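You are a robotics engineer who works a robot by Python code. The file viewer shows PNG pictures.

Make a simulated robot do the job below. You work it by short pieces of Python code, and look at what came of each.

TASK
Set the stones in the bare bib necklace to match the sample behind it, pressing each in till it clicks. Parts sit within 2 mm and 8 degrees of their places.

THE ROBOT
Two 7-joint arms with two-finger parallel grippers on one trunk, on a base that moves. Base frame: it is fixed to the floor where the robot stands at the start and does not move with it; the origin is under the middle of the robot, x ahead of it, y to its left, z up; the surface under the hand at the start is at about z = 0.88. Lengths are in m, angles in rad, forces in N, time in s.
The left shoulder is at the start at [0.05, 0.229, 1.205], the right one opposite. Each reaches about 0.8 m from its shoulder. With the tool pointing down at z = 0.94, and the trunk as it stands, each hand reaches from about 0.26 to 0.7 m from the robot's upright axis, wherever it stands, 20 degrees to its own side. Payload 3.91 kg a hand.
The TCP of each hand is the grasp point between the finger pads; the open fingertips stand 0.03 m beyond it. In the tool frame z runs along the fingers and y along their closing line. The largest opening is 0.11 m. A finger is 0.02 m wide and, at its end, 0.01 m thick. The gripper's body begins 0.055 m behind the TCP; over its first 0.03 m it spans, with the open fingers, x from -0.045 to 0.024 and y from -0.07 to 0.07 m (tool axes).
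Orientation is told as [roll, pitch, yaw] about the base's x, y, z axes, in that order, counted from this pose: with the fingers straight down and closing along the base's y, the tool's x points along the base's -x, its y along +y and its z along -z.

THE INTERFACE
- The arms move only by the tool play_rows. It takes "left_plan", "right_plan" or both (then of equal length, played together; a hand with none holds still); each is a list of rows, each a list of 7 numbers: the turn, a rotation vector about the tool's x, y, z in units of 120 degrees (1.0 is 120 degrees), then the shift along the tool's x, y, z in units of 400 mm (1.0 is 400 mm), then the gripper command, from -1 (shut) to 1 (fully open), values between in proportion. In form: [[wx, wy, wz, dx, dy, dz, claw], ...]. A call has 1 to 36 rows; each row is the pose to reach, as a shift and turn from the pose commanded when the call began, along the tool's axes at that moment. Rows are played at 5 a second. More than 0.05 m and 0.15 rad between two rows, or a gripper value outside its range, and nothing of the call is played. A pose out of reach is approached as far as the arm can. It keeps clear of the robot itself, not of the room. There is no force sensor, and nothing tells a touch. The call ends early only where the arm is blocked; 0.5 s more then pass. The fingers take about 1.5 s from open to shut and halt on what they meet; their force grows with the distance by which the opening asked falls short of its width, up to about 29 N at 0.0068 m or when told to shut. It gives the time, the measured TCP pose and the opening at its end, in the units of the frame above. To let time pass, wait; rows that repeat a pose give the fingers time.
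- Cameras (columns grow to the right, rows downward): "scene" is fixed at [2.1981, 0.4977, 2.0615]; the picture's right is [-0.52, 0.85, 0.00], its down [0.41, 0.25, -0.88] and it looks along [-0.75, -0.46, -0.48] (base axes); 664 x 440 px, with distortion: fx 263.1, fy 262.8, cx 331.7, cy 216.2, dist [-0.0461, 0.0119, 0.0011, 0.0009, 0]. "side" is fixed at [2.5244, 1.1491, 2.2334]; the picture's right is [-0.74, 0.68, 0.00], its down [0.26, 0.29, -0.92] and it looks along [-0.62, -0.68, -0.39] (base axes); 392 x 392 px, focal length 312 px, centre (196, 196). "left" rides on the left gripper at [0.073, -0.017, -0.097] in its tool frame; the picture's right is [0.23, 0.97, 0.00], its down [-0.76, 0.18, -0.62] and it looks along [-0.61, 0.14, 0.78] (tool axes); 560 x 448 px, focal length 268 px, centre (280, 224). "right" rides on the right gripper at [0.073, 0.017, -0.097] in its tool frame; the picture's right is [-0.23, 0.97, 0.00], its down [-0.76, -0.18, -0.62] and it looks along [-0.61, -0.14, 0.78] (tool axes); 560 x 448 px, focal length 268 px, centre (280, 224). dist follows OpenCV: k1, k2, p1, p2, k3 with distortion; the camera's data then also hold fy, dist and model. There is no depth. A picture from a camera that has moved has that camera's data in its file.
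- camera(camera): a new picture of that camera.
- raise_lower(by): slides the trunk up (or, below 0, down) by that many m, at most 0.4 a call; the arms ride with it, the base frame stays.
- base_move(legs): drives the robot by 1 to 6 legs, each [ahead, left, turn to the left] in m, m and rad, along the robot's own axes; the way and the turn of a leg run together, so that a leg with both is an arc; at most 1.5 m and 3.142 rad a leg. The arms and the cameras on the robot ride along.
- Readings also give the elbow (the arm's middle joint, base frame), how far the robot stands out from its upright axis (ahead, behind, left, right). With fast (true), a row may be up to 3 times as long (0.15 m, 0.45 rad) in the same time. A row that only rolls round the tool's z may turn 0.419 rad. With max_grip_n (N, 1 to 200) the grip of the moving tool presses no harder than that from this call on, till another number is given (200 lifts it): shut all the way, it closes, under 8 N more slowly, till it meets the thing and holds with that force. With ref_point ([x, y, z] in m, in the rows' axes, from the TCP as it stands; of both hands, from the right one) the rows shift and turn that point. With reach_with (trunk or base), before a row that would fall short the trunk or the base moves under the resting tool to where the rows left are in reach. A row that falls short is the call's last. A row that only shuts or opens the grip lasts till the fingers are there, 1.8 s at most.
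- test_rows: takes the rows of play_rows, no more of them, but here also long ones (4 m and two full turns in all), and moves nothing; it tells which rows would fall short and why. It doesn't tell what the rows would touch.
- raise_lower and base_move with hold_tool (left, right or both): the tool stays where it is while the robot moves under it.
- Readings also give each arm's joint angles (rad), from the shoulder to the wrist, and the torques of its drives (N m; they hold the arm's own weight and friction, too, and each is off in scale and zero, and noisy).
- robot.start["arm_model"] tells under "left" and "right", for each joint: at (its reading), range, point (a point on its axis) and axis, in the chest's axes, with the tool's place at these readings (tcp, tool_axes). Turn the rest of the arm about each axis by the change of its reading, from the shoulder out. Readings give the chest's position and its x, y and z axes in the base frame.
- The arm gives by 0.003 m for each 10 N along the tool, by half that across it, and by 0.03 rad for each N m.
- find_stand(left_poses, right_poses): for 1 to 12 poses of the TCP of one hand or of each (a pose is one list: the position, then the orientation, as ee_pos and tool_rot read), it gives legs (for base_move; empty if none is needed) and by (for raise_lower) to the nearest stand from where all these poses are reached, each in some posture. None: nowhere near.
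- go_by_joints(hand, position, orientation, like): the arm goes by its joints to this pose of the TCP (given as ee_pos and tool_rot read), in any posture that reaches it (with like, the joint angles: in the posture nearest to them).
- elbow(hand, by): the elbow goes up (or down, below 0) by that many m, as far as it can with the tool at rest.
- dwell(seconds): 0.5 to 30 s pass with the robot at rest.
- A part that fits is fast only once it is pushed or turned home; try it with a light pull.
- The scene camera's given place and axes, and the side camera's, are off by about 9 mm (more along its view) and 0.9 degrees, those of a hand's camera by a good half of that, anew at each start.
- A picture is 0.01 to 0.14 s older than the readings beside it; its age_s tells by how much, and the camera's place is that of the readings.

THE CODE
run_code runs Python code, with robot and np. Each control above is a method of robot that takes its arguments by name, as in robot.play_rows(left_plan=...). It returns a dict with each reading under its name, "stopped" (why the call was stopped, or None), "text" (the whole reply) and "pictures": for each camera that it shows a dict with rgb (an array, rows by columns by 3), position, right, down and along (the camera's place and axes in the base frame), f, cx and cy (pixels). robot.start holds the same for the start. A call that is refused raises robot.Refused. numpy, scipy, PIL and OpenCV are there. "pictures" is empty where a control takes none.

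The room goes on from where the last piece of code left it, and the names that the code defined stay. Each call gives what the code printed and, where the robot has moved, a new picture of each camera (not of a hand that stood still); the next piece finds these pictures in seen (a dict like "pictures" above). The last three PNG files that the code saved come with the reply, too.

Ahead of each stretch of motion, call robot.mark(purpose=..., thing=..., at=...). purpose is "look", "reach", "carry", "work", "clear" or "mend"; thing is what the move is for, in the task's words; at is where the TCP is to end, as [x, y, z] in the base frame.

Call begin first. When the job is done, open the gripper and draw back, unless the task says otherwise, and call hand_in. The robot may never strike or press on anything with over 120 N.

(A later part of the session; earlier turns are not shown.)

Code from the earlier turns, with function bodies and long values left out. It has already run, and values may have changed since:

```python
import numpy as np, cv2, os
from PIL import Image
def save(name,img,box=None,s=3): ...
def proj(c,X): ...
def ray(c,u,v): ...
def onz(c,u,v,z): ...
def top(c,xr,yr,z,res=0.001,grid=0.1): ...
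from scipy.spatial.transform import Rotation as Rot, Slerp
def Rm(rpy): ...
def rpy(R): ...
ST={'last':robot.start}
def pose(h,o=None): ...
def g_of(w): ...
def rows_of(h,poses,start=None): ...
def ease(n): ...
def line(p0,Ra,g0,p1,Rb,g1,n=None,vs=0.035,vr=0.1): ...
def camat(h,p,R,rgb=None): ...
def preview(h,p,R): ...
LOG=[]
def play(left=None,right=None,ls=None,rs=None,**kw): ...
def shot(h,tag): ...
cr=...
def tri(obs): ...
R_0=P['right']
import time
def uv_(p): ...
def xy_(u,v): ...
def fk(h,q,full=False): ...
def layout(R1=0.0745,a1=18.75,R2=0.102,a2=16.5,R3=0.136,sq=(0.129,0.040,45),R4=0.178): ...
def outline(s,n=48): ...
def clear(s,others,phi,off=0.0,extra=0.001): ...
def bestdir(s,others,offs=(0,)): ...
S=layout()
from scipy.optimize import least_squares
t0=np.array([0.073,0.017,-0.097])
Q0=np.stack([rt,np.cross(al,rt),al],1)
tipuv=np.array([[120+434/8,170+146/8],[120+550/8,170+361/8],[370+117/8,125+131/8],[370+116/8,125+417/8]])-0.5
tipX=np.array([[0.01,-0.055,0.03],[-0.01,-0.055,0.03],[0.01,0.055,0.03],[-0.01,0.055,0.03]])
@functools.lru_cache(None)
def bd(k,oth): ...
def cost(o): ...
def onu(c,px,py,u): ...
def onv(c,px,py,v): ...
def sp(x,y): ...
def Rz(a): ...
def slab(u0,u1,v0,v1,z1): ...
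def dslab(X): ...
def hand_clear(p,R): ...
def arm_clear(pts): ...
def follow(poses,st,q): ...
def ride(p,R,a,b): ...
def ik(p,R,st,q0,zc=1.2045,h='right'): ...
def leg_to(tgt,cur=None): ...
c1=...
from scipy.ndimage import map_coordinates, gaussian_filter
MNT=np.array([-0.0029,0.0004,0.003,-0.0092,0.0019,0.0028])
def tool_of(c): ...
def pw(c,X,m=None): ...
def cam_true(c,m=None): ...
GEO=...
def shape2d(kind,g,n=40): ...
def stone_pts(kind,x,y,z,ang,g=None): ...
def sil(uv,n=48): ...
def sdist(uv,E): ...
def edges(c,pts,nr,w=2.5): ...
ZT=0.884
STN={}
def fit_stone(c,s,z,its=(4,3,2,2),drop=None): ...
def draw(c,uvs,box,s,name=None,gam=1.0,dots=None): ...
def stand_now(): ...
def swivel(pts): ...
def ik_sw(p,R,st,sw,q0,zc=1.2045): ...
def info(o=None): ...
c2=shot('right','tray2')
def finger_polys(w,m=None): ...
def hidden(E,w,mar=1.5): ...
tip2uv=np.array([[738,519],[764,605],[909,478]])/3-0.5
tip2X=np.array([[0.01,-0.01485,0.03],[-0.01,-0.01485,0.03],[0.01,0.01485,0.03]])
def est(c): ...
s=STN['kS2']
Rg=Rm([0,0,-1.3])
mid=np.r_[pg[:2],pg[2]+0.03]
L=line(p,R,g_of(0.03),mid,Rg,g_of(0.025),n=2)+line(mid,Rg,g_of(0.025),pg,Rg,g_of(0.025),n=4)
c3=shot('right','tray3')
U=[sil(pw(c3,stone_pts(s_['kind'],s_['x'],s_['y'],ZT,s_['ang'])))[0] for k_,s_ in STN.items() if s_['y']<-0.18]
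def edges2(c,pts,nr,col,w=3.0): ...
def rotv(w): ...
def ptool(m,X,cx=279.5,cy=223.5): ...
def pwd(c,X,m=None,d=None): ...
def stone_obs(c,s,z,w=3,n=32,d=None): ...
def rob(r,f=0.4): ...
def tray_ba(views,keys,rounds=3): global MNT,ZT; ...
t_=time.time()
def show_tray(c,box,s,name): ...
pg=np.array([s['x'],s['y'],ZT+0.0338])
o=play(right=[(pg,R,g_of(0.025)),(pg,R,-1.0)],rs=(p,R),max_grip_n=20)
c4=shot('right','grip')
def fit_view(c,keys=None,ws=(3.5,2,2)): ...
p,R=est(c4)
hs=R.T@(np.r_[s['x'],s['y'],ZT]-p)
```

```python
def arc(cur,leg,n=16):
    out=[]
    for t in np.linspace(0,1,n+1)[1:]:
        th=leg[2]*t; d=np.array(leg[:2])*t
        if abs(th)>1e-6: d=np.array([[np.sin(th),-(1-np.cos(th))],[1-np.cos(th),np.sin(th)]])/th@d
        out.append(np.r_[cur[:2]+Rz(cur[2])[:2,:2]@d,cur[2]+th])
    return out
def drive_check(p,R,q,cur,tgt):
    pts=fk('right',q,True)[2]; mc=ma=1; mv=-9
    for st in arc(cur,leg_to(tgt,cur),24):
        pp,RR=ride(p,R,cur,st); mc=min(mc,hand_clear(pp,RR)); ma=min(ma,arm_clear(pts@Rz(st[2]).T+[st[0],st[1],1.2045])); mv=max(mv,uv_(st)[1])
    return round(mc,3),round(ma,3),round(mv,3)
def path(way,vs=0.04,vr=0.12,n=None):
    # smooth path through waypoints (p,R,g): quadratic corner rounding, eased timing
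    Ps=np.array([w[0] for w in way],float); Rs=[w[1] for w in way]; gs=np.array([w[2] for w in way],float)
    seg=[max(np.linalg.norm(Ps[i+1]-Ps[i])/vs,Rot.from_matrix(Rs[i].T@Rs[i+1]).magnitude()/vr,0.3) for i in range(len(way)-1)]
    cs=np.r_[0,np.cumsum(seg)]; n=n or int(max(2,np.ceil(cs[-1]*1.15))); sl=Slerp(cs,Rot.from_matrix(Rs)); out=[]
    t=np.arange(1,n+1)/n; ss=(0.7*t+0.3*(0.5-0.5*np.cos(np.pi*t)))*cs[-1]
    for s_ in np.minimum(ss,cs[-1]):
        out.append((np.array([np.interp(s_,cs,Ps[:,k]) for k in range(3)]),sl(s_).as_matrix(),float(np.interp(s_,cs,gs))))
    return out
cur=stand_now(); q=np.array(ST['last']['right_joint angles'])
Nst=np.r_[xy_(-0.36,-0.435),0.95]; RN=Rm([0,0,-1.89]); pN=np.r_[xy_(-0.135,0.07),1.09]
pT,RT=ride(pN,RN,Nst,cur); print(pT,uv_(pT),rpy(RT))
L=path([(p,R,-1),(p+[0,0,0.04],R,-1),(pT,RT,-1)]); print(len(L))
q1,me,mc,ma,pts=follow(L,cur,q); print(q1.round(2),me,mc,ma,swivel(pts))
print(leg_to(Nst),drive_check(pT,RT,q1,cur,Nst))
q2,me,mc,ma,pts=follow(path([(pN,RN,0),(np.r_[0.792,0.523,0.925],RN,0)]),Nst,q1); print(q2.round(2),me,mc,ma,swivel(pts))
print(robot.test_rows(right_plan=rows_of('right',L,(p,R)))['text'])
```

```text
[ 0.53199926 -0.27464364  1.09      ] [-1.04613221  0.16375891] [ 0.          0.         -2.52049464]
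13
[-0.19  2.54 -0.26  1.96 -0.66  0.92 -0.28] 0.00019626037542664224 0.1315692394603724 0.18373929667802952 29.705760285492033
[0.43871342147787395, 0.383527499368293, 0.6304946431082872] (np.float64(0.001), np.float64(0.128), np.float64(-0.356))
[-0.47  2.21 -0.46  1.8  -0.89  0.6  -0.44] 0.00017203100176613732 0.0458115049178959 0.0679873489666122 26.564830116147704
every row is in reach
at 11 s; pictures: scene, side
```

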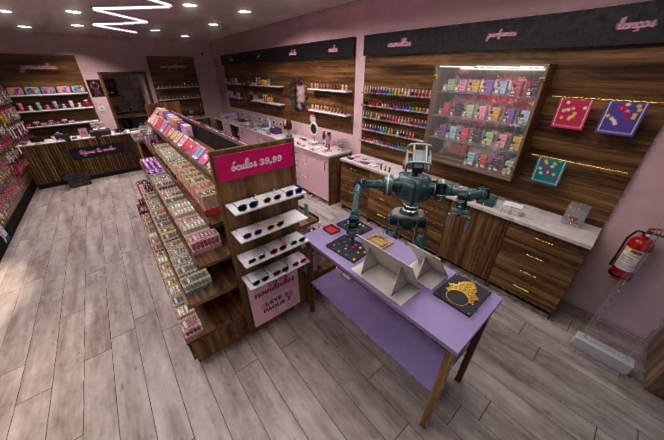

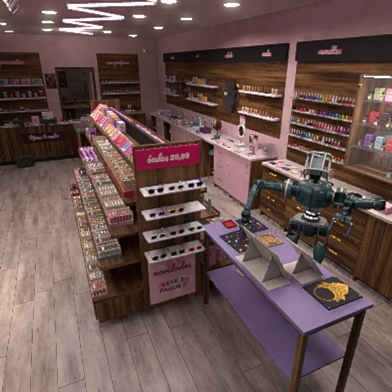

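```python
def legs_via(sts,cur=None):
    cur=stand_now() if cur is None else cur; out=[]
    for t in sts: out.append(leg_to(t,cur)); cur=t
    return out
def drive_check2(p,R,q,cur,sts):
    res=[]
    for t in sts:
        res.append(drive_check(p,R,q,cur,t)); p,R=ride(p,R,cur,t); cur=t
    res=np.array(res); return res[:,0].min(),res[:,1].min(),res[:,2].max()
pN=np.r_[xy_(-0.135,0.07),1.10]; pT,RT=ride(pN,RN,Nst,cur)
via=np.r_[xy_(-0.72,-0.445),0.95]
L=path([(p,R,-1),(p+[0,0,0.04],R,-1),(pT,RT,-1)]); q1=follow(L,cur,q)[0]
chk=drive_check2(pT,RT,q1,cur,[via,Nst]); print(chk,legs_via([via,Nst]))
if chk[0]>0.04:
    robot.mark(purpose='carry',thing='small pink stone',at=[0.792,0.523,0.925])
    o=play(right=L,rs=(p,R)); info()
    c5=shot('right','carry'); save('a.png',c5['rgb'],(220,110,350,240),6)
```

```text
(np.float64(0.076), np.float64(0.187), np.float64(-0.377)) [[0.13421618772688387, 0.18014419984407223, 0.6304946431082872], [0.3467403262939203, 0.09731981361257167, 0.0]]
t 14.2 tcp [0.5296, -0.2741, 1.0972] rot [0.001, -0.005, -2.527] w 0.0126 q [-0.106, 2.302, -0.124, 1.958, -0.929, 1.127, -0.066] elb [0.2911, -0.4033, 1.4063] sw 48 st [0.056 0.007 0.32 ] zc 1.2043
at 14 s; pictures: scene, right, side, a.png
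```

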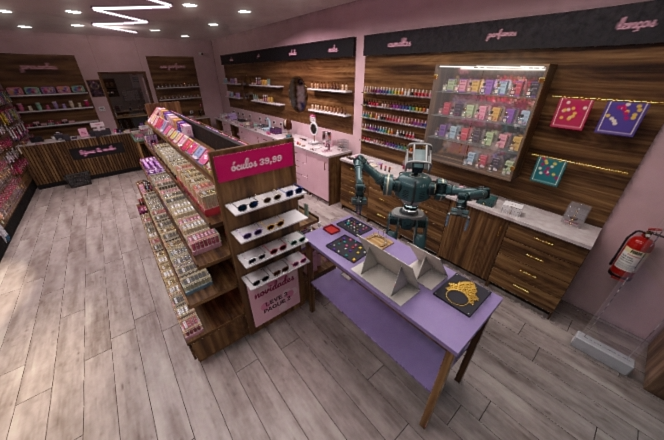

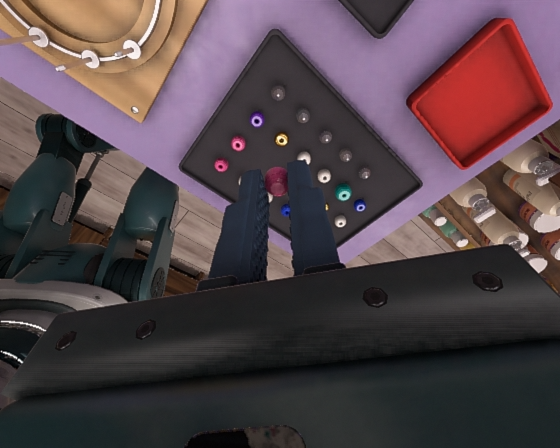

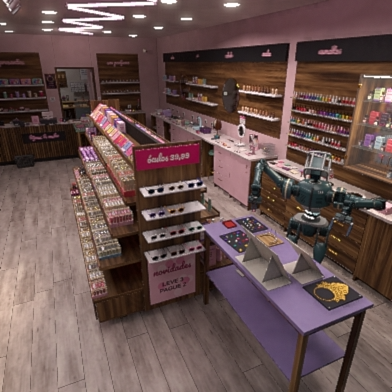

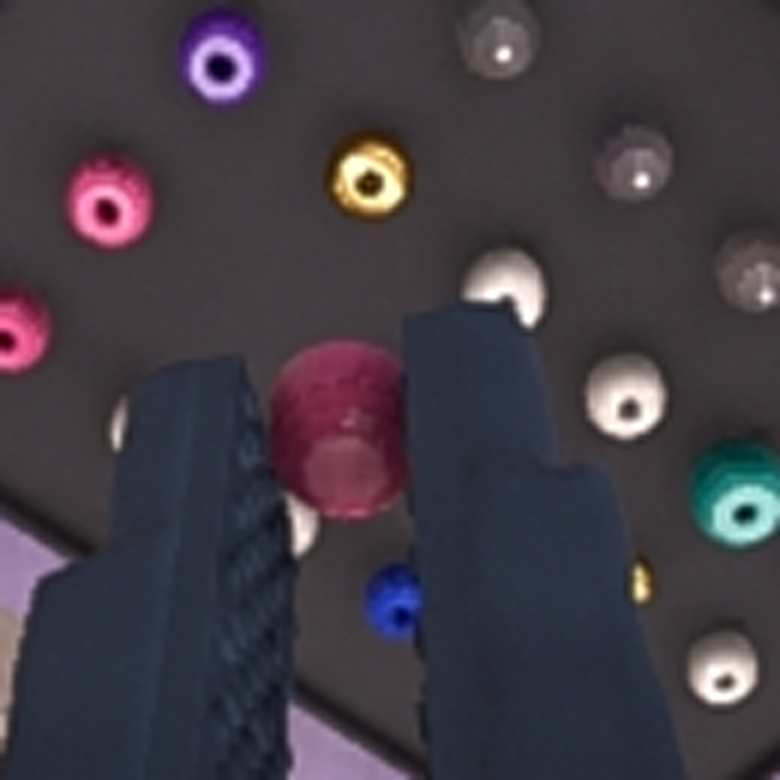

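```python
def drive(sts):
    o=robot.base_move(legs=legs_via(sts)); ST['last']=o; LOG.append(o)
    if o['stopped'] or 'cut short' in o['text']: print('DRIVE',o['stopped'],o['text'].split('\n')[-1])
    return o
o=drive([via,Nst]); info(); print(Nst)
n0=shot('right','neck0'); n0['w']=o['right_grip_width']; print(tool_of(n0)[0].round(4),rpy(tool_of(n0)[1]).round(4),pN)
save('a.png',n0['rgb'],(100,0,560,300),3.5)
Image.fromarray(top(cam_true(n0),(0.62,0.98),(0.38,0.74),0.892,res=0.0003,grid=0.05)).save('b.png')
```

```text
t 18.6 tcp [0.729, 0.611, 1.0976] rot [0.002, 0.003, -1.903] w 0.0126 q [-0.098, 2.302, -0.129, 1.962, -0.93, 1.124, -0.066] elb [0.6056, 0.3643, 1.4054] sw 48 st [0.18  0.563 0.941] zc 1.2049
[0.17896263 0.56479355 0.95      ]
[0.7283 0.6107 1.098 ] [ 2.2000e-03  1.2000e-03 -1.9029e+00] [0.7290708  0.61984809 1.1       ]
at 19 s; pictures: scene, right, left, side, a.png, b.png
```

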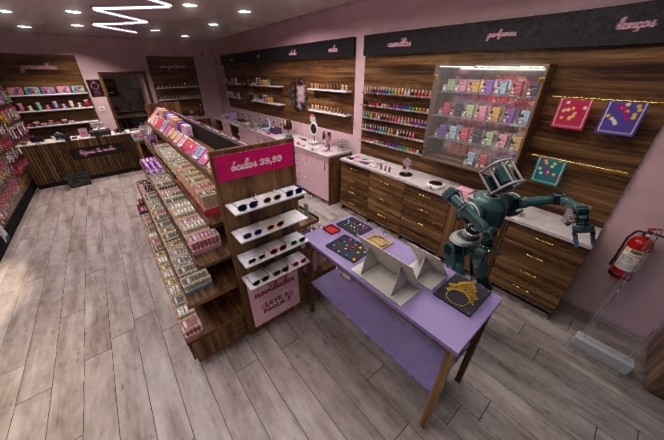

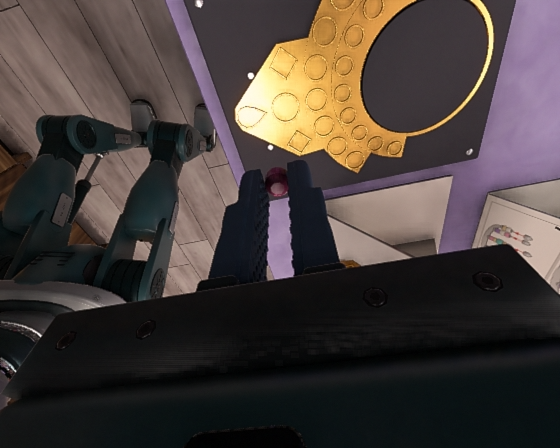

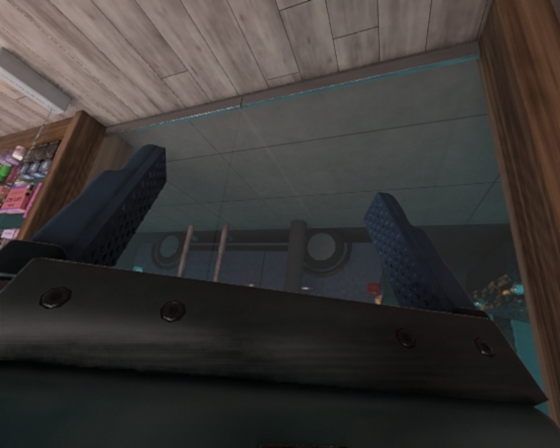

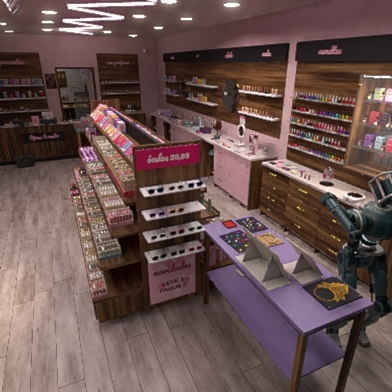

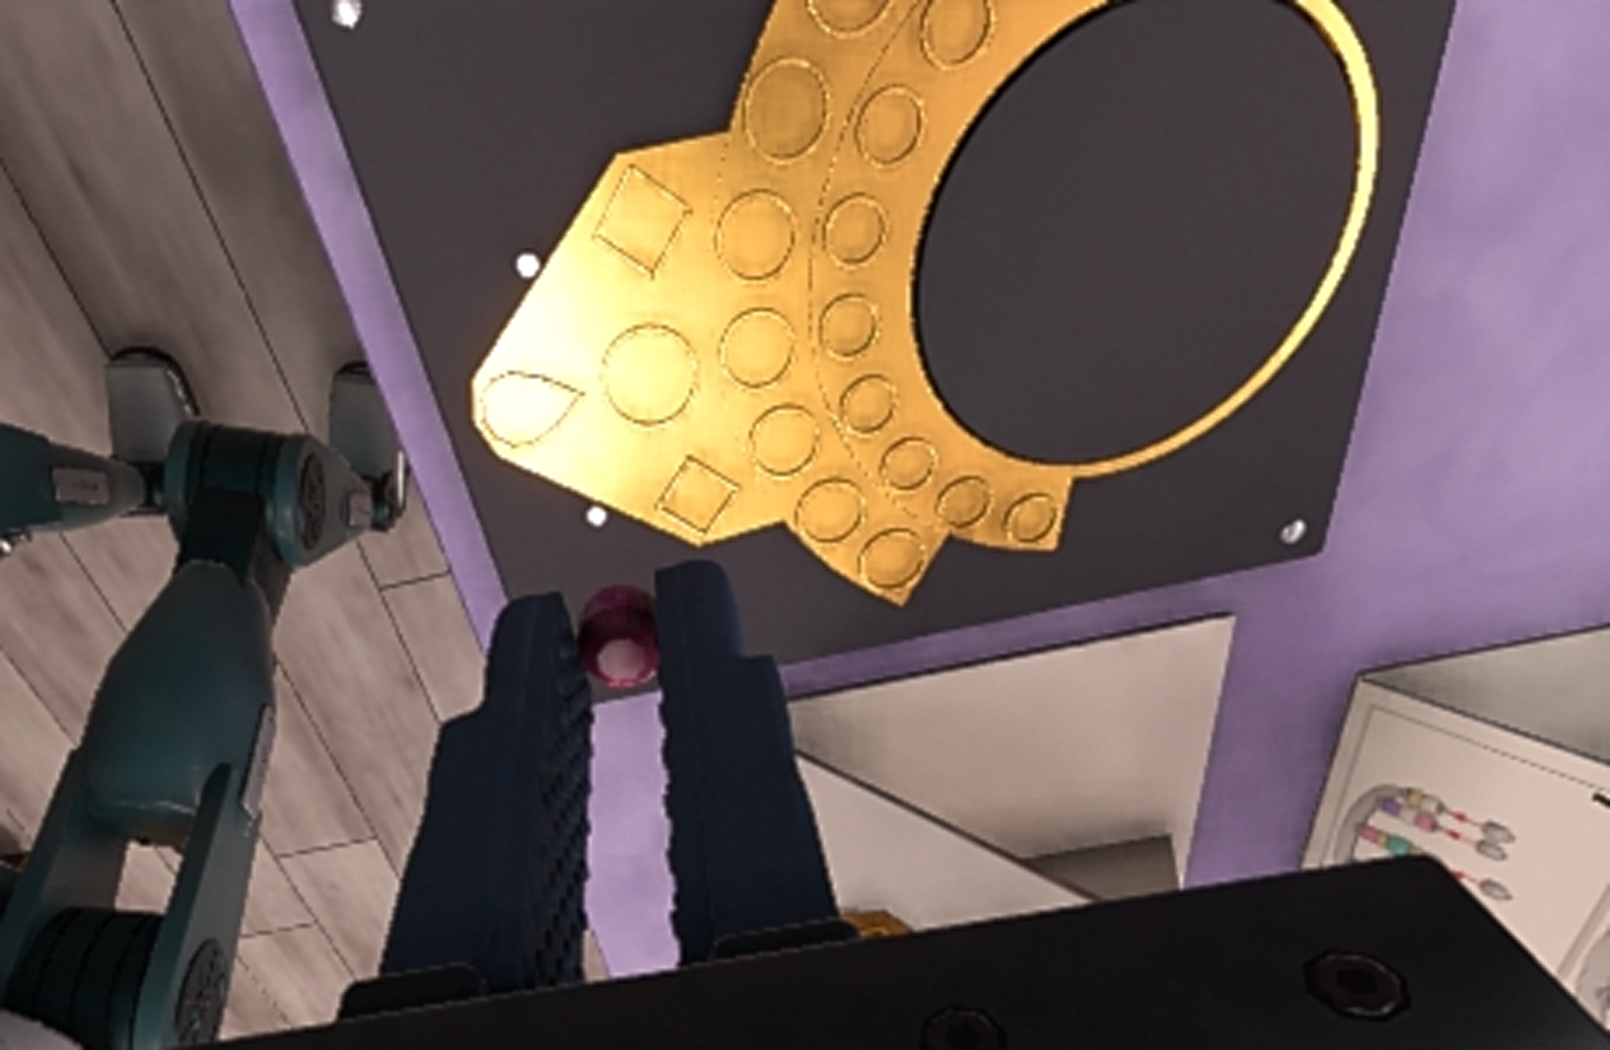

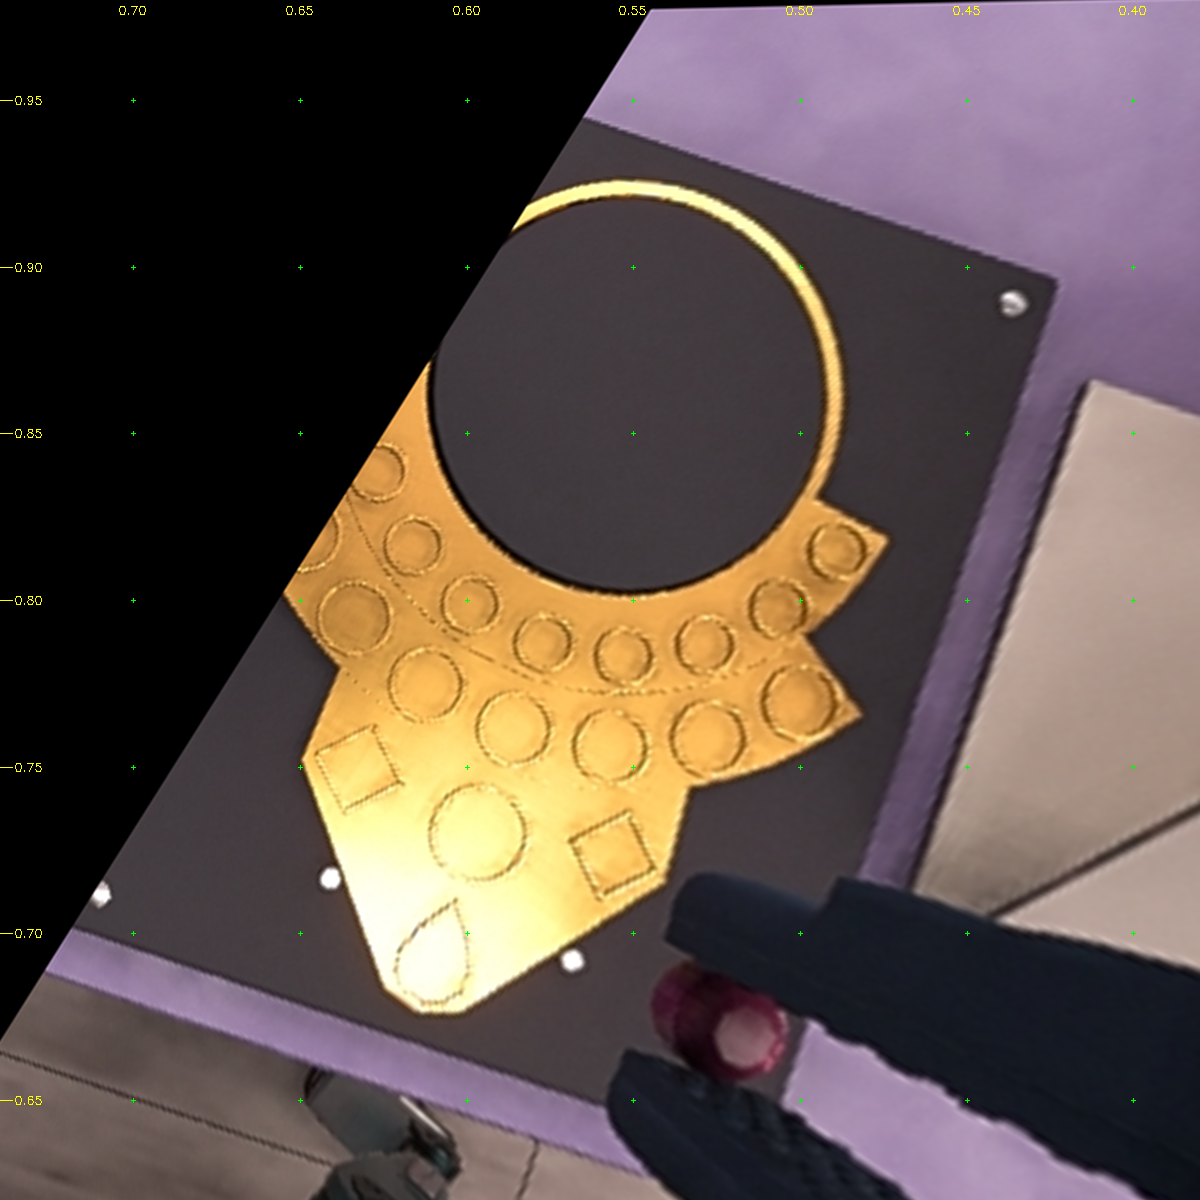

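```python
def fused(c):
    # mean of the two noisy readings of the tool pose
    p1,R1=tool_of(c); p2,R2=pose('right'); return (p1+p2)/2,Rot.from_matrix([R1,R2]).mean().as_matrix()
p,R=fused(n0); cur=stand_now(); q=np.array(ST['last']['right_joint angles'])
ph=np.array([0.787,0.530,0.958]); L=path([(p,R,-1),(ph,RN,-1)],vs=0.03)
q1,me,mc,ma,pts=follow(L,cur,q); print(q1.round(2),me,mc,ma)
o=play(right=L,rs=(p,R)); info()
n1=shot('right','neck1'); n1['w']=o['right_grip_width']; print(tool_of(n1)[0].round(4),rpy(tool_of(n1)[1]).round(4),ph)
save('a.png',n1['rgb'],(60,0,500,280),3.6)
print(uv_(onz(seen['left'],240,98,0)),uv_(onz(seen['left'],470,50,0)))
```

```text
[-0.2   2.05 -0.42  1.84 -1.18  0.88 -0.24] 0.00014195391597956588 0.05089501711603463 0.08857643642538289
t 20.5 tcp [0.7862, 0.5332, 0.9581] rot [0.001, -0.001, -1.896] w 0.0127 q [-0.201, 2.044, -0.414, 1.841, -1.19, 0.887, -0.225] elb [0.6471, 0.3382, 1.3344] sw 46 st [0.18  0.563 0.941] zc 1.2049
[0.7863 0.5313 0.9588] [ 1.4000e-03 -2.0000e-04 -1.8942e+00] [0.787 0.53  0.958]
[1.09594518 0.22450439] [ 1.13372138 -0.90616347]
at 20 s; pictures: scene, right, side, a.png
```

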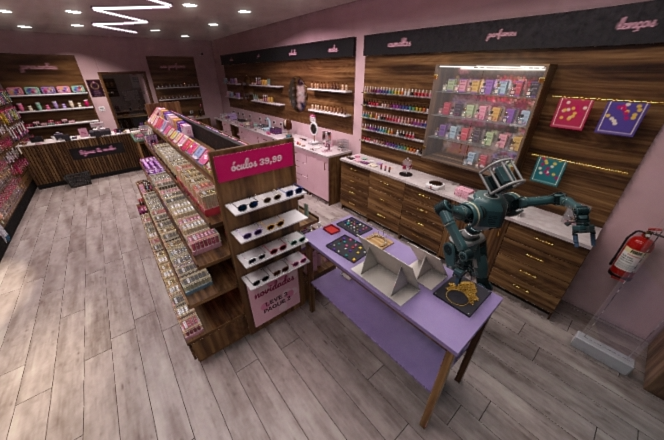

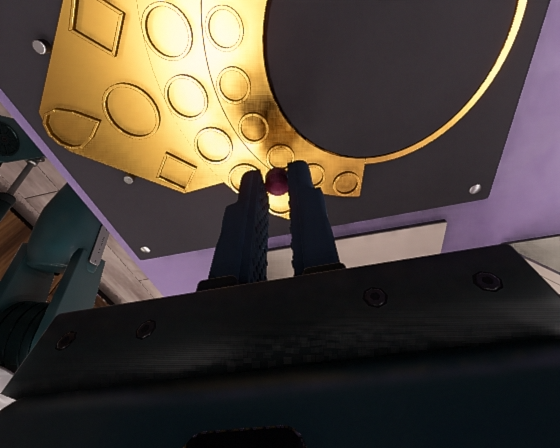

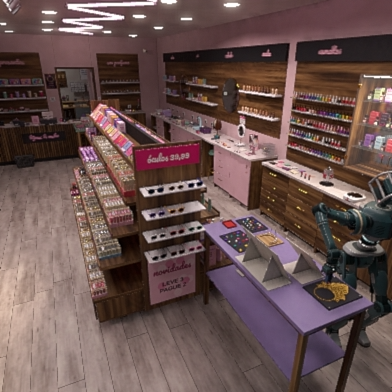

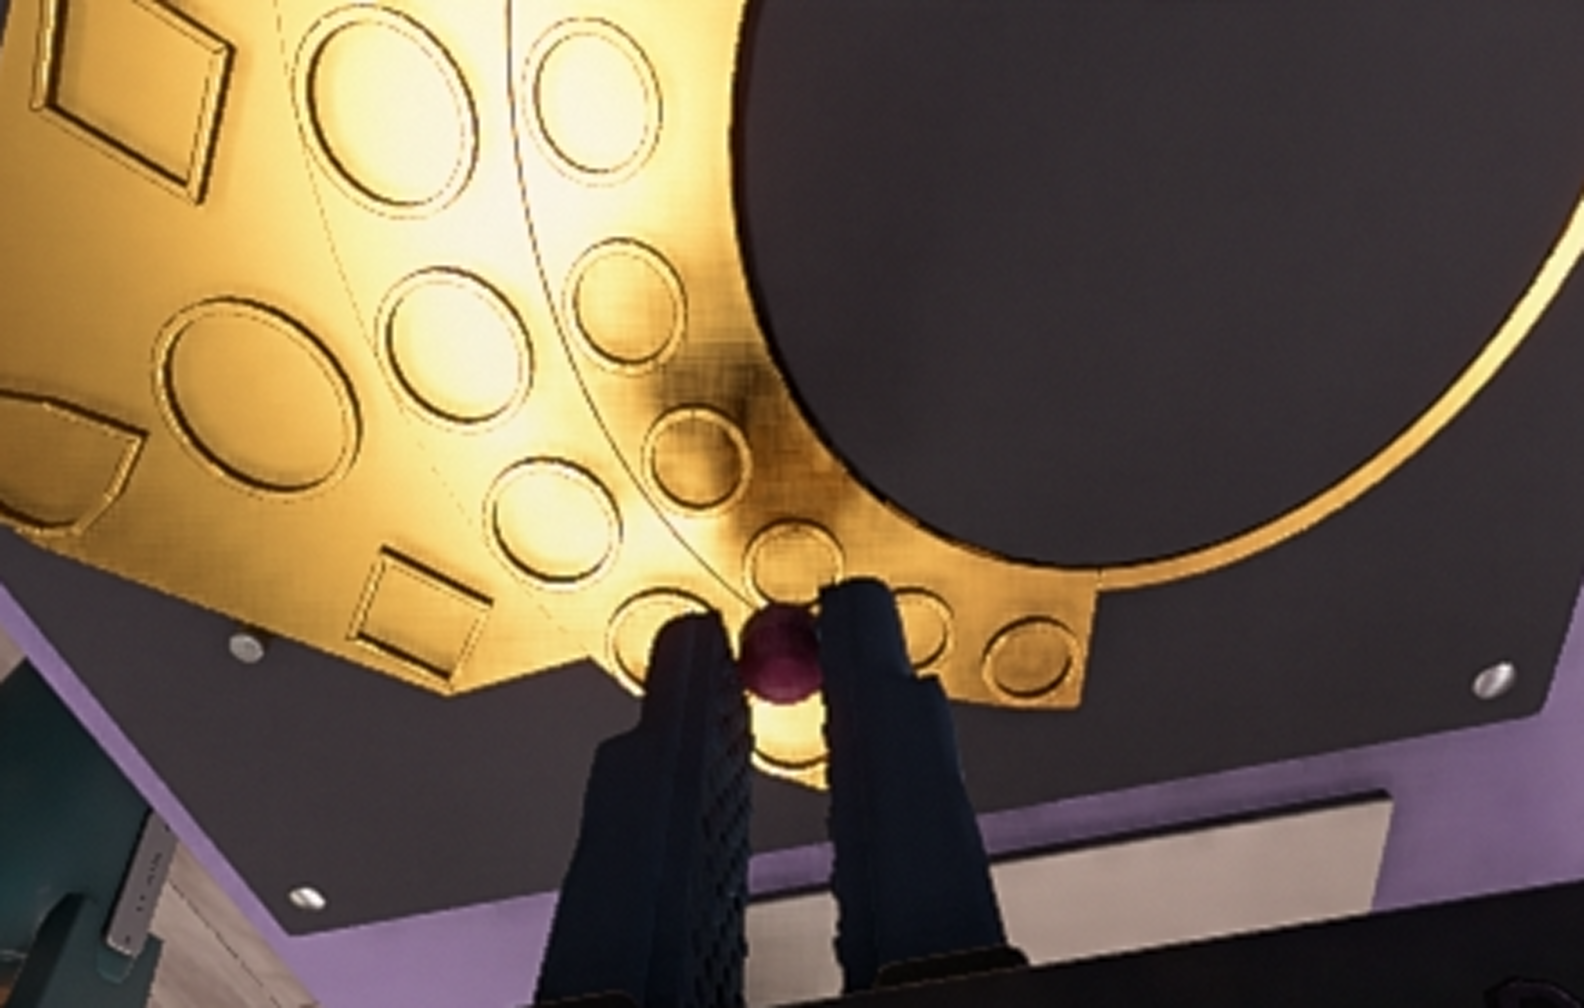

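```python
def rect(c,z,xr=(0.665,0.885),yr=(0.46,0.66),res=0.0002):
    xs=np.arange(xr[1],xr[0],-res); ys=np.arange(yr[1],yr[0],-res); Y,X=np.meshgrid(ys,xs)
    uv=pwd(c,np.stack([X,Y,np.full_like(X,z)],-1)).astype(np.float32)
    return cv2.remap(c['rgb'],uv[...,0],uv[...,1],cv2.INTER_CUBIC)
def hp(im):
    g=np.log(im.astype(float).mean(2)+20); return gaussian_filter(g,2)-gaussian_filter(g,10)
for z in np.arange(0.886,0.902,0.001):
    a=rect(n0,z,(0.715,0.825),(0.545,0.62),0.0002); b=rect(n1,z,(0.715,0.825),(0.545,0.62),0.0002)
    A,B=np.clip(hp(a),-.1,.1),np.clip(hp(b),-.1,.1); sh,resp=cv2.phaseCorrelate(A,B); print(round(z,3),round(np.corrcoef(A.ravel(),B.ravel())[0,1],3),np.round(np.array(sh)*0.2,2))
Image.fromarray(np.hstack([rect(n0,0.894),rect(n1,0.894)])).save('a.png')
save('b.png',n1['rgb'],(140,0,300,180),8)
```

```text
0.886 -0.094 [0.01 2.19]
0.887 -0.037 [-1.01  1.56]
0.888 0.035 [-0.53  1.42]
0.889 0.111 [0.08 1.23]
0.89 0.18 [-0.63  1.38]
0.891 0.23 [0.18 0.57]
0.892 0.269 [0.27 0.35]
0.893 0.293 [0.1  0.15]
0.894 0.295 [ 0.91 -0.11]
0.895 0.279 [ 0.92 -0.29]
0.896 0.234 [ 1.03 -0.61]
0.897 0.163 [ 1.22 -0.92]
0.898 0.083 [ 1.34 -1.23]
0.899 0.012 [ 1.42 -1.54]
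0.9 -0.049 [ 1.69 -1.78]
0.901 -0.094 [ 1.88 -2.  ]
0.902 -0.113 [ 2.14 -2.2 ]
at 20 s; pictures: a.png, b.png
```

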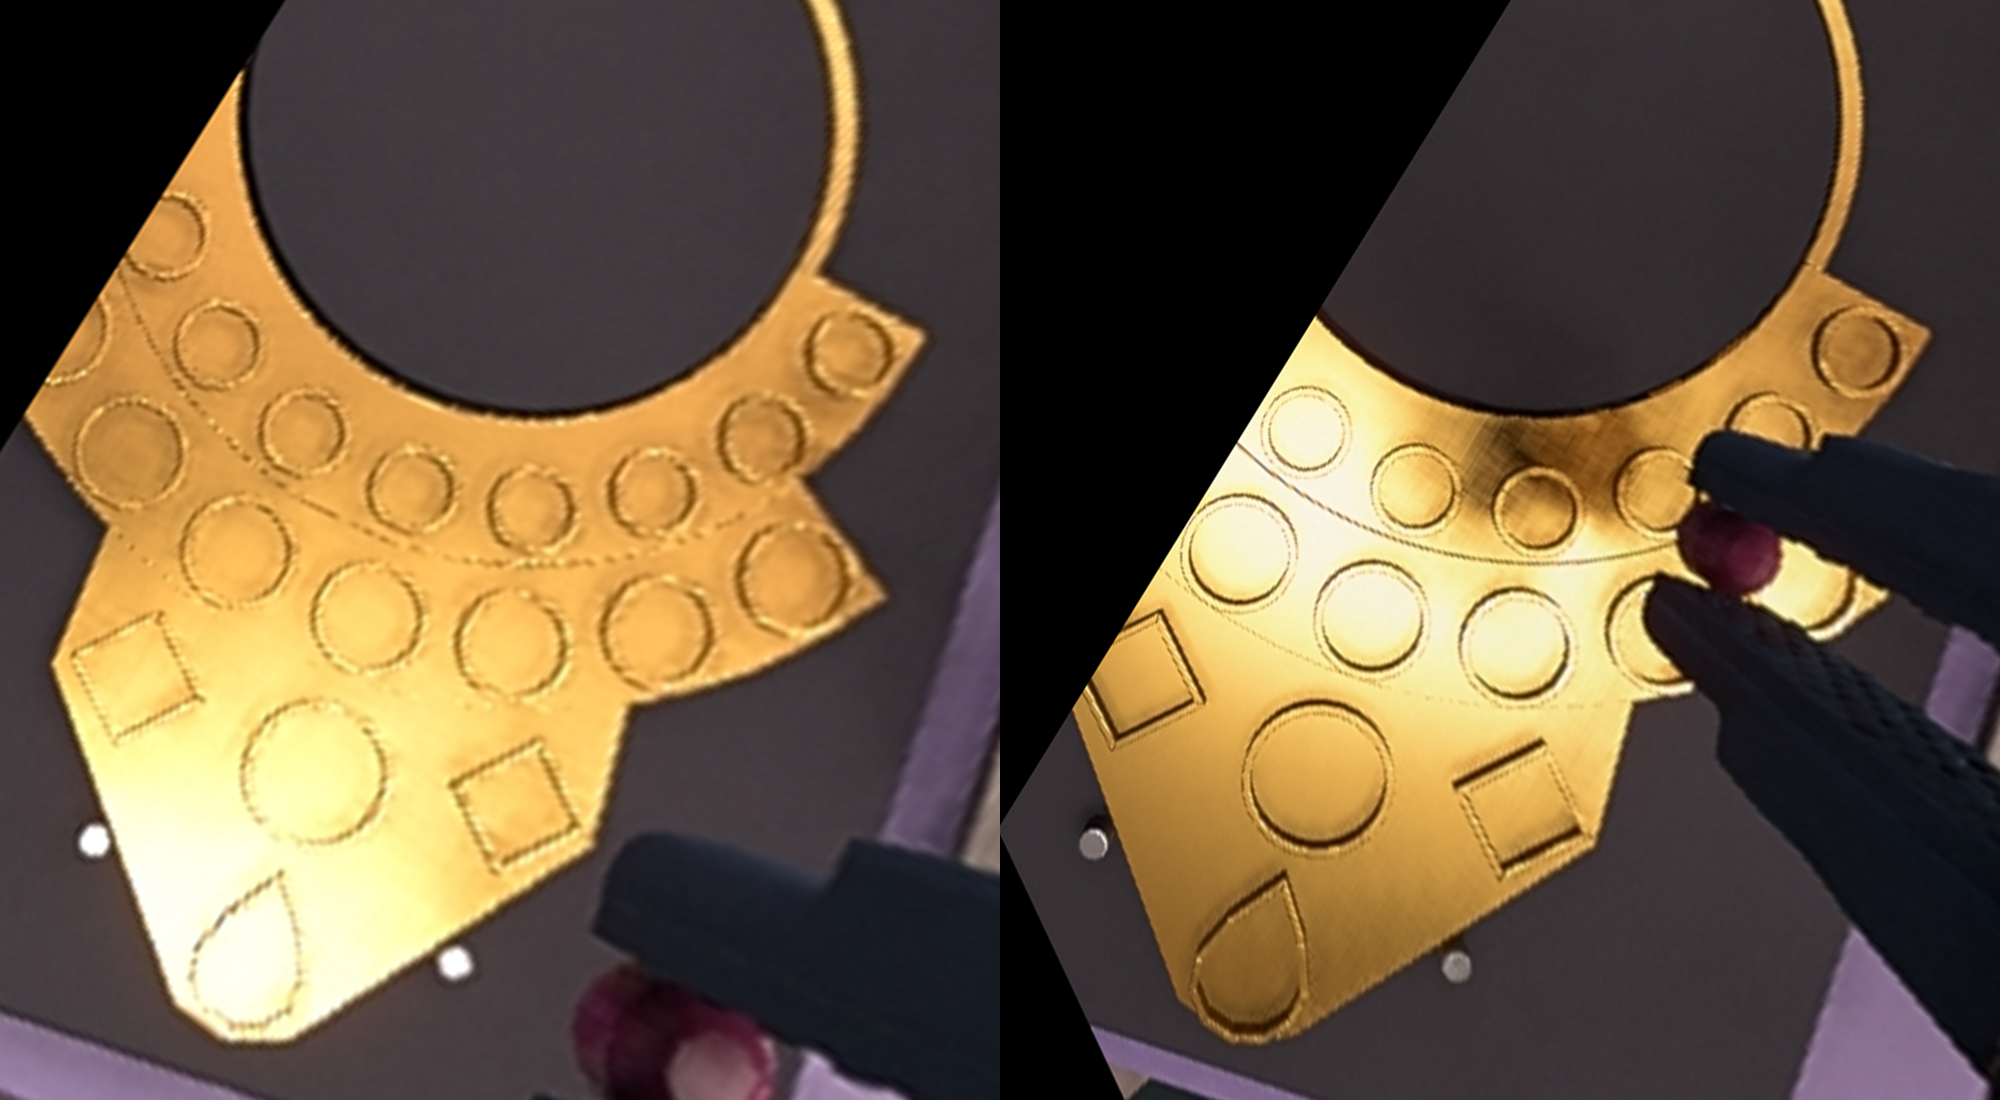

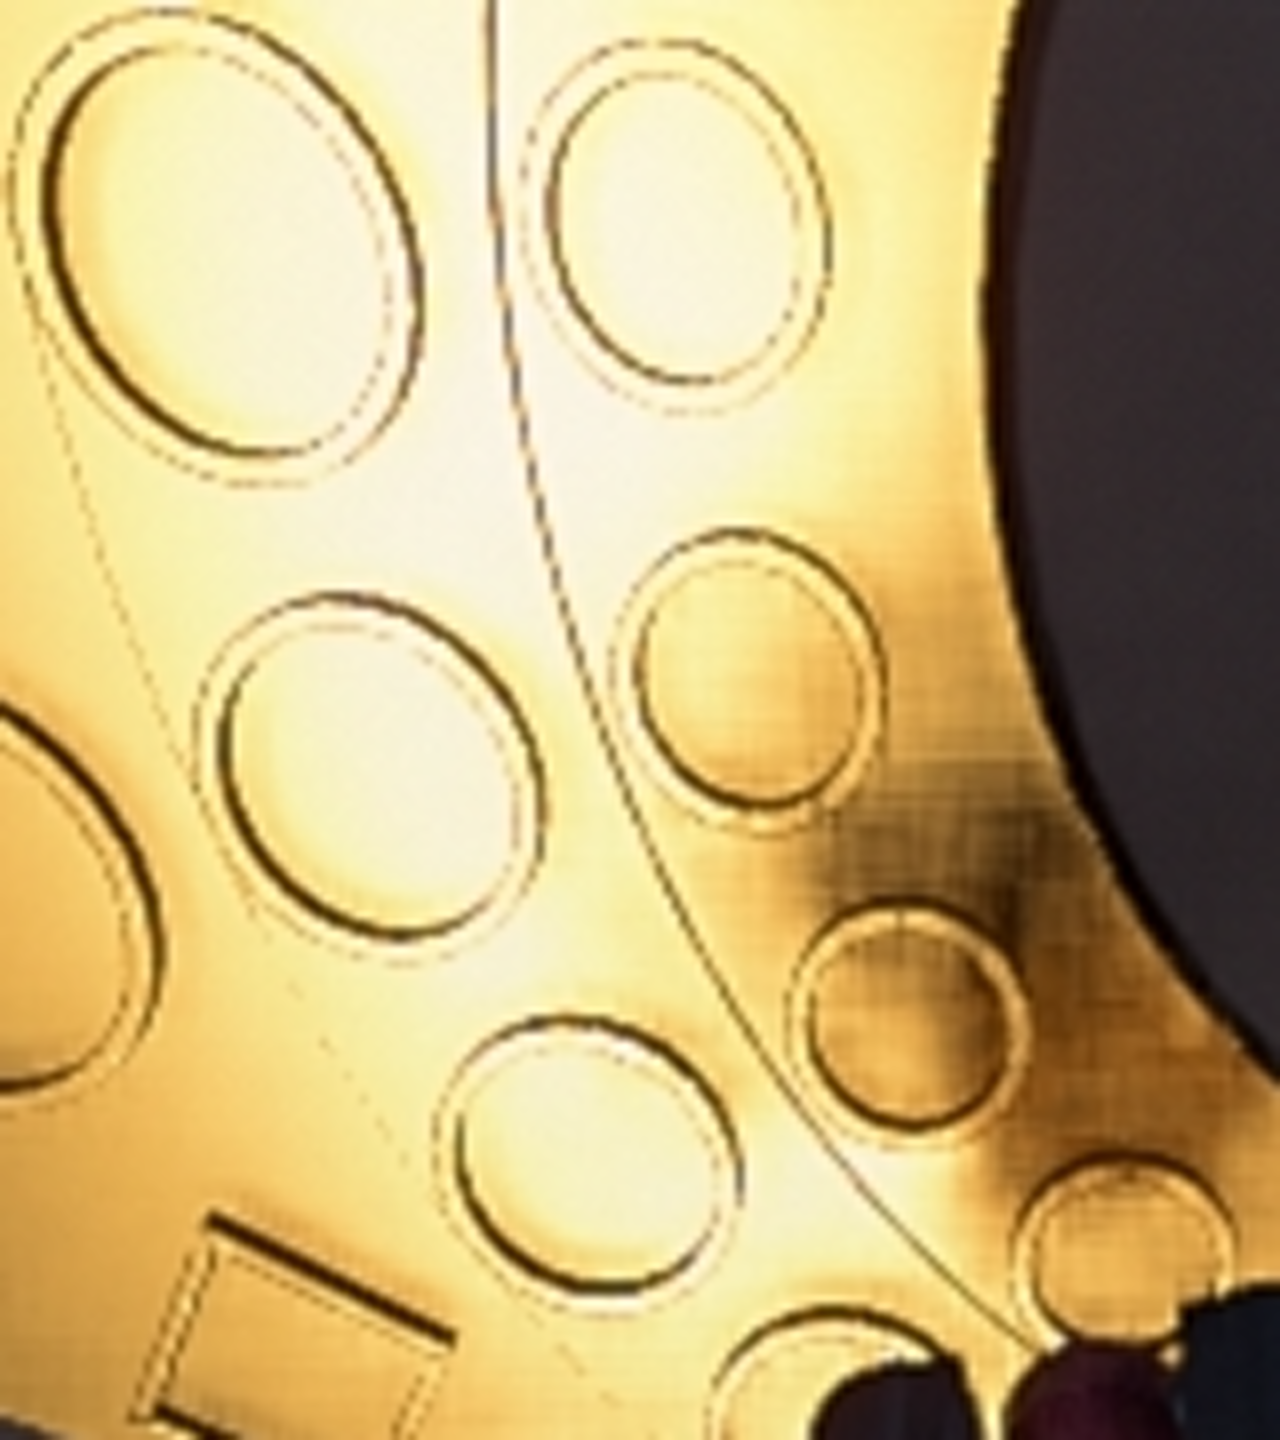

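```python
NP=dict(cx=0.8605,cy=0.5513,yaw=np.radians(161.3),z=0.8945,h=0.0018,R1=0.0775,a1=np.radians(18.0),R2=0.1052,a2=np.radians(16.0),R3=0.1385,sqx=0.1315,sqy=0.0405,sqa=np.radians(45),R4=0.181,
        r_small=0.0074,r_medium=0.0099,r_big=0.0134,r_square=0.0089,r_pear=0.0104,tip=0.020,wall=0.0014,Rin=0.0592,Rout=0.0635,zr=0.8925)
NSC=dict(yaw=0.005,a1=0.003,a2=0.003,sqa=0.05)
def seats(N=None):
    N=N or NP; out={}; c,s=np.cos(N['yaw']),np.sin(N['yaw']); W=np.array([[c,s],[-s,c]]); C=np.array([N['cx'],N['cy']])
    for i in range(9): a=(i-4)*N['a1']; out['A%d'%(i+1)]=(C+N['R1']*np.array([np.cos(a),np.sin(a)])@W,0.)
    for i in range(7): a=(i-3)*N['a2']; out['B%d'%(i+1)]=(C+N['R2']*np.array([np.cos(a),np.sin(a)])@W,0.)
    out['C1']=(C+np.array([N['sqx'],-N['sqy']])@W,N['yaw']-N['sqa']); out['C3']=(C+np.array([N['sqx'],N['sqy']])@W,N['yaw']+N['sqa'])
    out['C2']=(C+np.array([N['R3'],0])@W,0.); out['D']=(C+np.array([N['R4'],0])@W,N['yaw']-np.pi)
    return out
TT=np.linspace(0,2*np.pi,36,endpoint=False); CIRC=np.stack([np.cos(TT),np.sin(TT)],1)
def rim2d(kind,N,grow):
    r=N['r_'+kind]+grow
    if kind=='square':
        n=np.repeat([[1,0],[0,1],[-1,0],[0,-1.]],9,0); t=np.tile(np.linspace(-0.0065,0.0065,9),4); return n*r+np.c_[-n[:,1],n[:,0]]*t[:,None],n
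    if kind=='pear':
        al=np.arccos(N['r_pear']/N['tip']); t=np.linspace(al,2*np.pi-al,22); n=np.stack([np.cos(t),np.sin(t)],1); q=n*r; ql=[q];nl=[n]
        for e in(0,-1):
            f=np.linspace(0.1,0.8,7)[:,None]; ql.append(n[e]*N['r_pear']*(1-f)+f*np.array([N['tip'],0])+n[e]*grow); nl.append(np.repeat(n[e][None],7,0))
        return np.vstack(ql),np.vstack(nl)
    return CIRC*r,CIRC
def rim_pts(cam,N=None,keys=None):
    N=N or NP; X=[];Nn=[]
    for k,(pc,ang) in seats(N).items():
        if keys is not None and k not in keys: continue
        c,s=np.cos(ang),np.sin(ang); W=np.array([[c,s],[-s,c]])
        for sg,grow in((-1,0),(1,N['wall'])):
            q,n=rim2d(S[k]['kind'],N,grow); q=q@W+pc; n=n@W
            face=((cam[:2]-q)*n).sum(1)*sg>0
            X.append(np.c_[q,N['z']-face*N['h']/2]); Nn.append(np.c_[n,np.zeros(len(n))])
    return (np.vstack(X),np.vstack(Nn)) if X else (np.zeros((0,3)),np.zeros((0,3)))
def ring_pts(N=None):
    N=N or NP; t=N['yaw']+np.radians(np.arange(0,360,4)); t2=N['yaw']+np.radians(np.arange(92,269,4))
    n=np.c_[np.cos(np.r_[t,t2]),np.sin(np.r_[t,t2])]; r=np.r_[np.full(len(t),N['Rin']),np.full(len(t2),N['Rout'])]
    sg=np.r_[-np.ones(len(t)),np.ones(len(t2))]
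    return np.c_[n*r[:,None]+[N['cx'],N['cy']],np.full(len(r),N['zr'])],np.c_[n*sg[:,None],np.zeros(len(r))]
def img_normals(c,X,Nn,d=None):
    uv=pwd(c,X,None,d); tg=pwd(c,X+1e-4*np.c_[-Nn[:,1],Nn[:,0],0*Nn[:,0]],None,d)-uv; nn=np.c_[tg[:,1],-tg[:,0]]; nn/=np.linalg.norm(nn,axis=1)[:,None]
    du=((pwd(c,X+1e-3*Nn,None,d)-uv)*nn).sum(1); return uv,nn*np.sign(du)[:,None],abs(du)
def lum(c):
    if 'lum' not in c: c['lum']=c['rgb'].astype(float)@[0.3,0.59,0.11]
    return c['lum']
def prof(c,uv,nn,s):
    XY=uv[:,None]+nn[:,None]*s[None,:,None]; return map_coordinates(lum(c),[XY[...,1],XY[...,0]],order=3,mode='nearest')
def ridges(c,uv,nn,w):
    s=np.arange(-w-1.25,w+1.26,0.125); V=prof(c,uv,nn,s); Dp=((V[:,:-20]+V[:,20:])/2-V[:,10:-10])/(V.max(1,keepdims=True)+30); ss=s[10:-10]
    i=Dp.argmax(1); dep=Dp[np.arange(len(i)),i]; return uv+nn*ss[i][:,None],(dep>0.04)&(i>0)&(i<len(ss)-1),dep
def steps(c,uv,nn,w):
    s=np.arange(-w-0.5,w+0.51,0.125); V=prof(c,uv,nn,s); G=V[:,:-8]-V[:,8:]; ss=s[4:-4]; i=G.argmax(1); g=G[np.arange(len(i)),i]
    return uv+nn*ss[i][:,None],(g>25)&(i>0)&(i<len(ss)-1)
def occl(c,uv,d=None):
    h=hidden(uv,c['w'],2.5)
    if c.get('held') is not None: h|=sdist(ptool(MNT,c['held']),uv)<2.5
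    if c.get('set'):
        se=seats()
        for k in c['set']: h|=sdist(pwd(c,stone_pts(S[k]['kind'],*se[k][0],NP['z']-NP['h'],se[k][1]),None,d),uv)<2
    return h
def held_pts(kind,hs,Rrel):
    return stone_pts(kind,0,0,0,0)@Rrel.T+hs
HELD=held_pts('small',np.array([-0.0004,-0.0003,0.0349]),np.diag([-1.,1,-1])); n0['held']=HELD; n1['held']=HELD
def neck_obs(c,w,d=None):
    cam=cam_true(c)['position']; keys=[k for k in S if k not in c.get('set',())]
    X,Nn=rim_pts(cam,None,keys); A=None
    if len(X):
        uv,nn,ppm=img_normals(c,X,Nn,d); E,ok,dep=ridges(c,uv,nn,min(w,1.2)); ok&=~occl(c,uv,d)&(ppm>1.25)&((X-cam)@c['along']>0.03); A=(keys,np.where(ok)[0],E[ok],nn[ok],np.clip(dep[ok]/0.15,0.3,1))
    X,Nn=ring_pts(); uv,nn,ppm=img_normals(c,X,Nn,d); E,ok=steps(c,uv,nn,w+0.5); ok&=~occl(c,uv,d)&((X-cam)@c['along']>0.03)
    return cam,A,(np.where(ok)[0],E[ok],nn[ok])
def neck_res(c,ob,N,m,d):
    cam,A,B=ob; r=[]
    if A is not None: r.append(((A[2]-pwd(c,rim_pts(cam,N,A[0])[0][A[1]],m,d))*A[3]).sum(1)*A[4])
    r.append(((B[1]-pwd(c,ring_pts(N)[0][B[0]],m,d))*B[2]).sum(1)*0.7)
    return np.concatenate(r)
def show_neck(c,box,s,name=None,gam=1.0):
    cam=cam_true(c)['position']; X,_=rim_pts(cam,None,[k for k in S if k not in c.get('set',())]); X=np.vstack([X,ring_pts()[0]]); X=X[(X-cam)@c['along']>0.03]
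    x0,y0,x1,y1=box; U=[]
    if c.get('held') is not None: U.append(sil(ptool(MNT,c['held']))[0])
    se=seats()
    for k in c.get('set',()):
        Xs=stone_pts(S[k]['kind'],*se[k][0],NP['z']-NP['h'],se[k][1])
        if ((Xs-cam)@c['along']).min()>0.03: U.append(sil(pwd(c,Xs))[0])
    im=draw(c,U,box,s,None,gam)
    for u in pwd(c,X):
        q=(u-[x0,y0]+0.5)*s-0.5
        if abs(q).max()<3000: cv2.circle(im,(int(round(q[0])),int(round(q[1]))),1,(0,90,255),-1)
    if name: Image.fromarray(im).save(name)
    return im
show_neck(n1,(30,0,400,220),4.5,'a.png'); show_neck(n0,(220,0,510,190),5,'b.png');
```

```text
at 20 s; pictures: a.png, b.png
```

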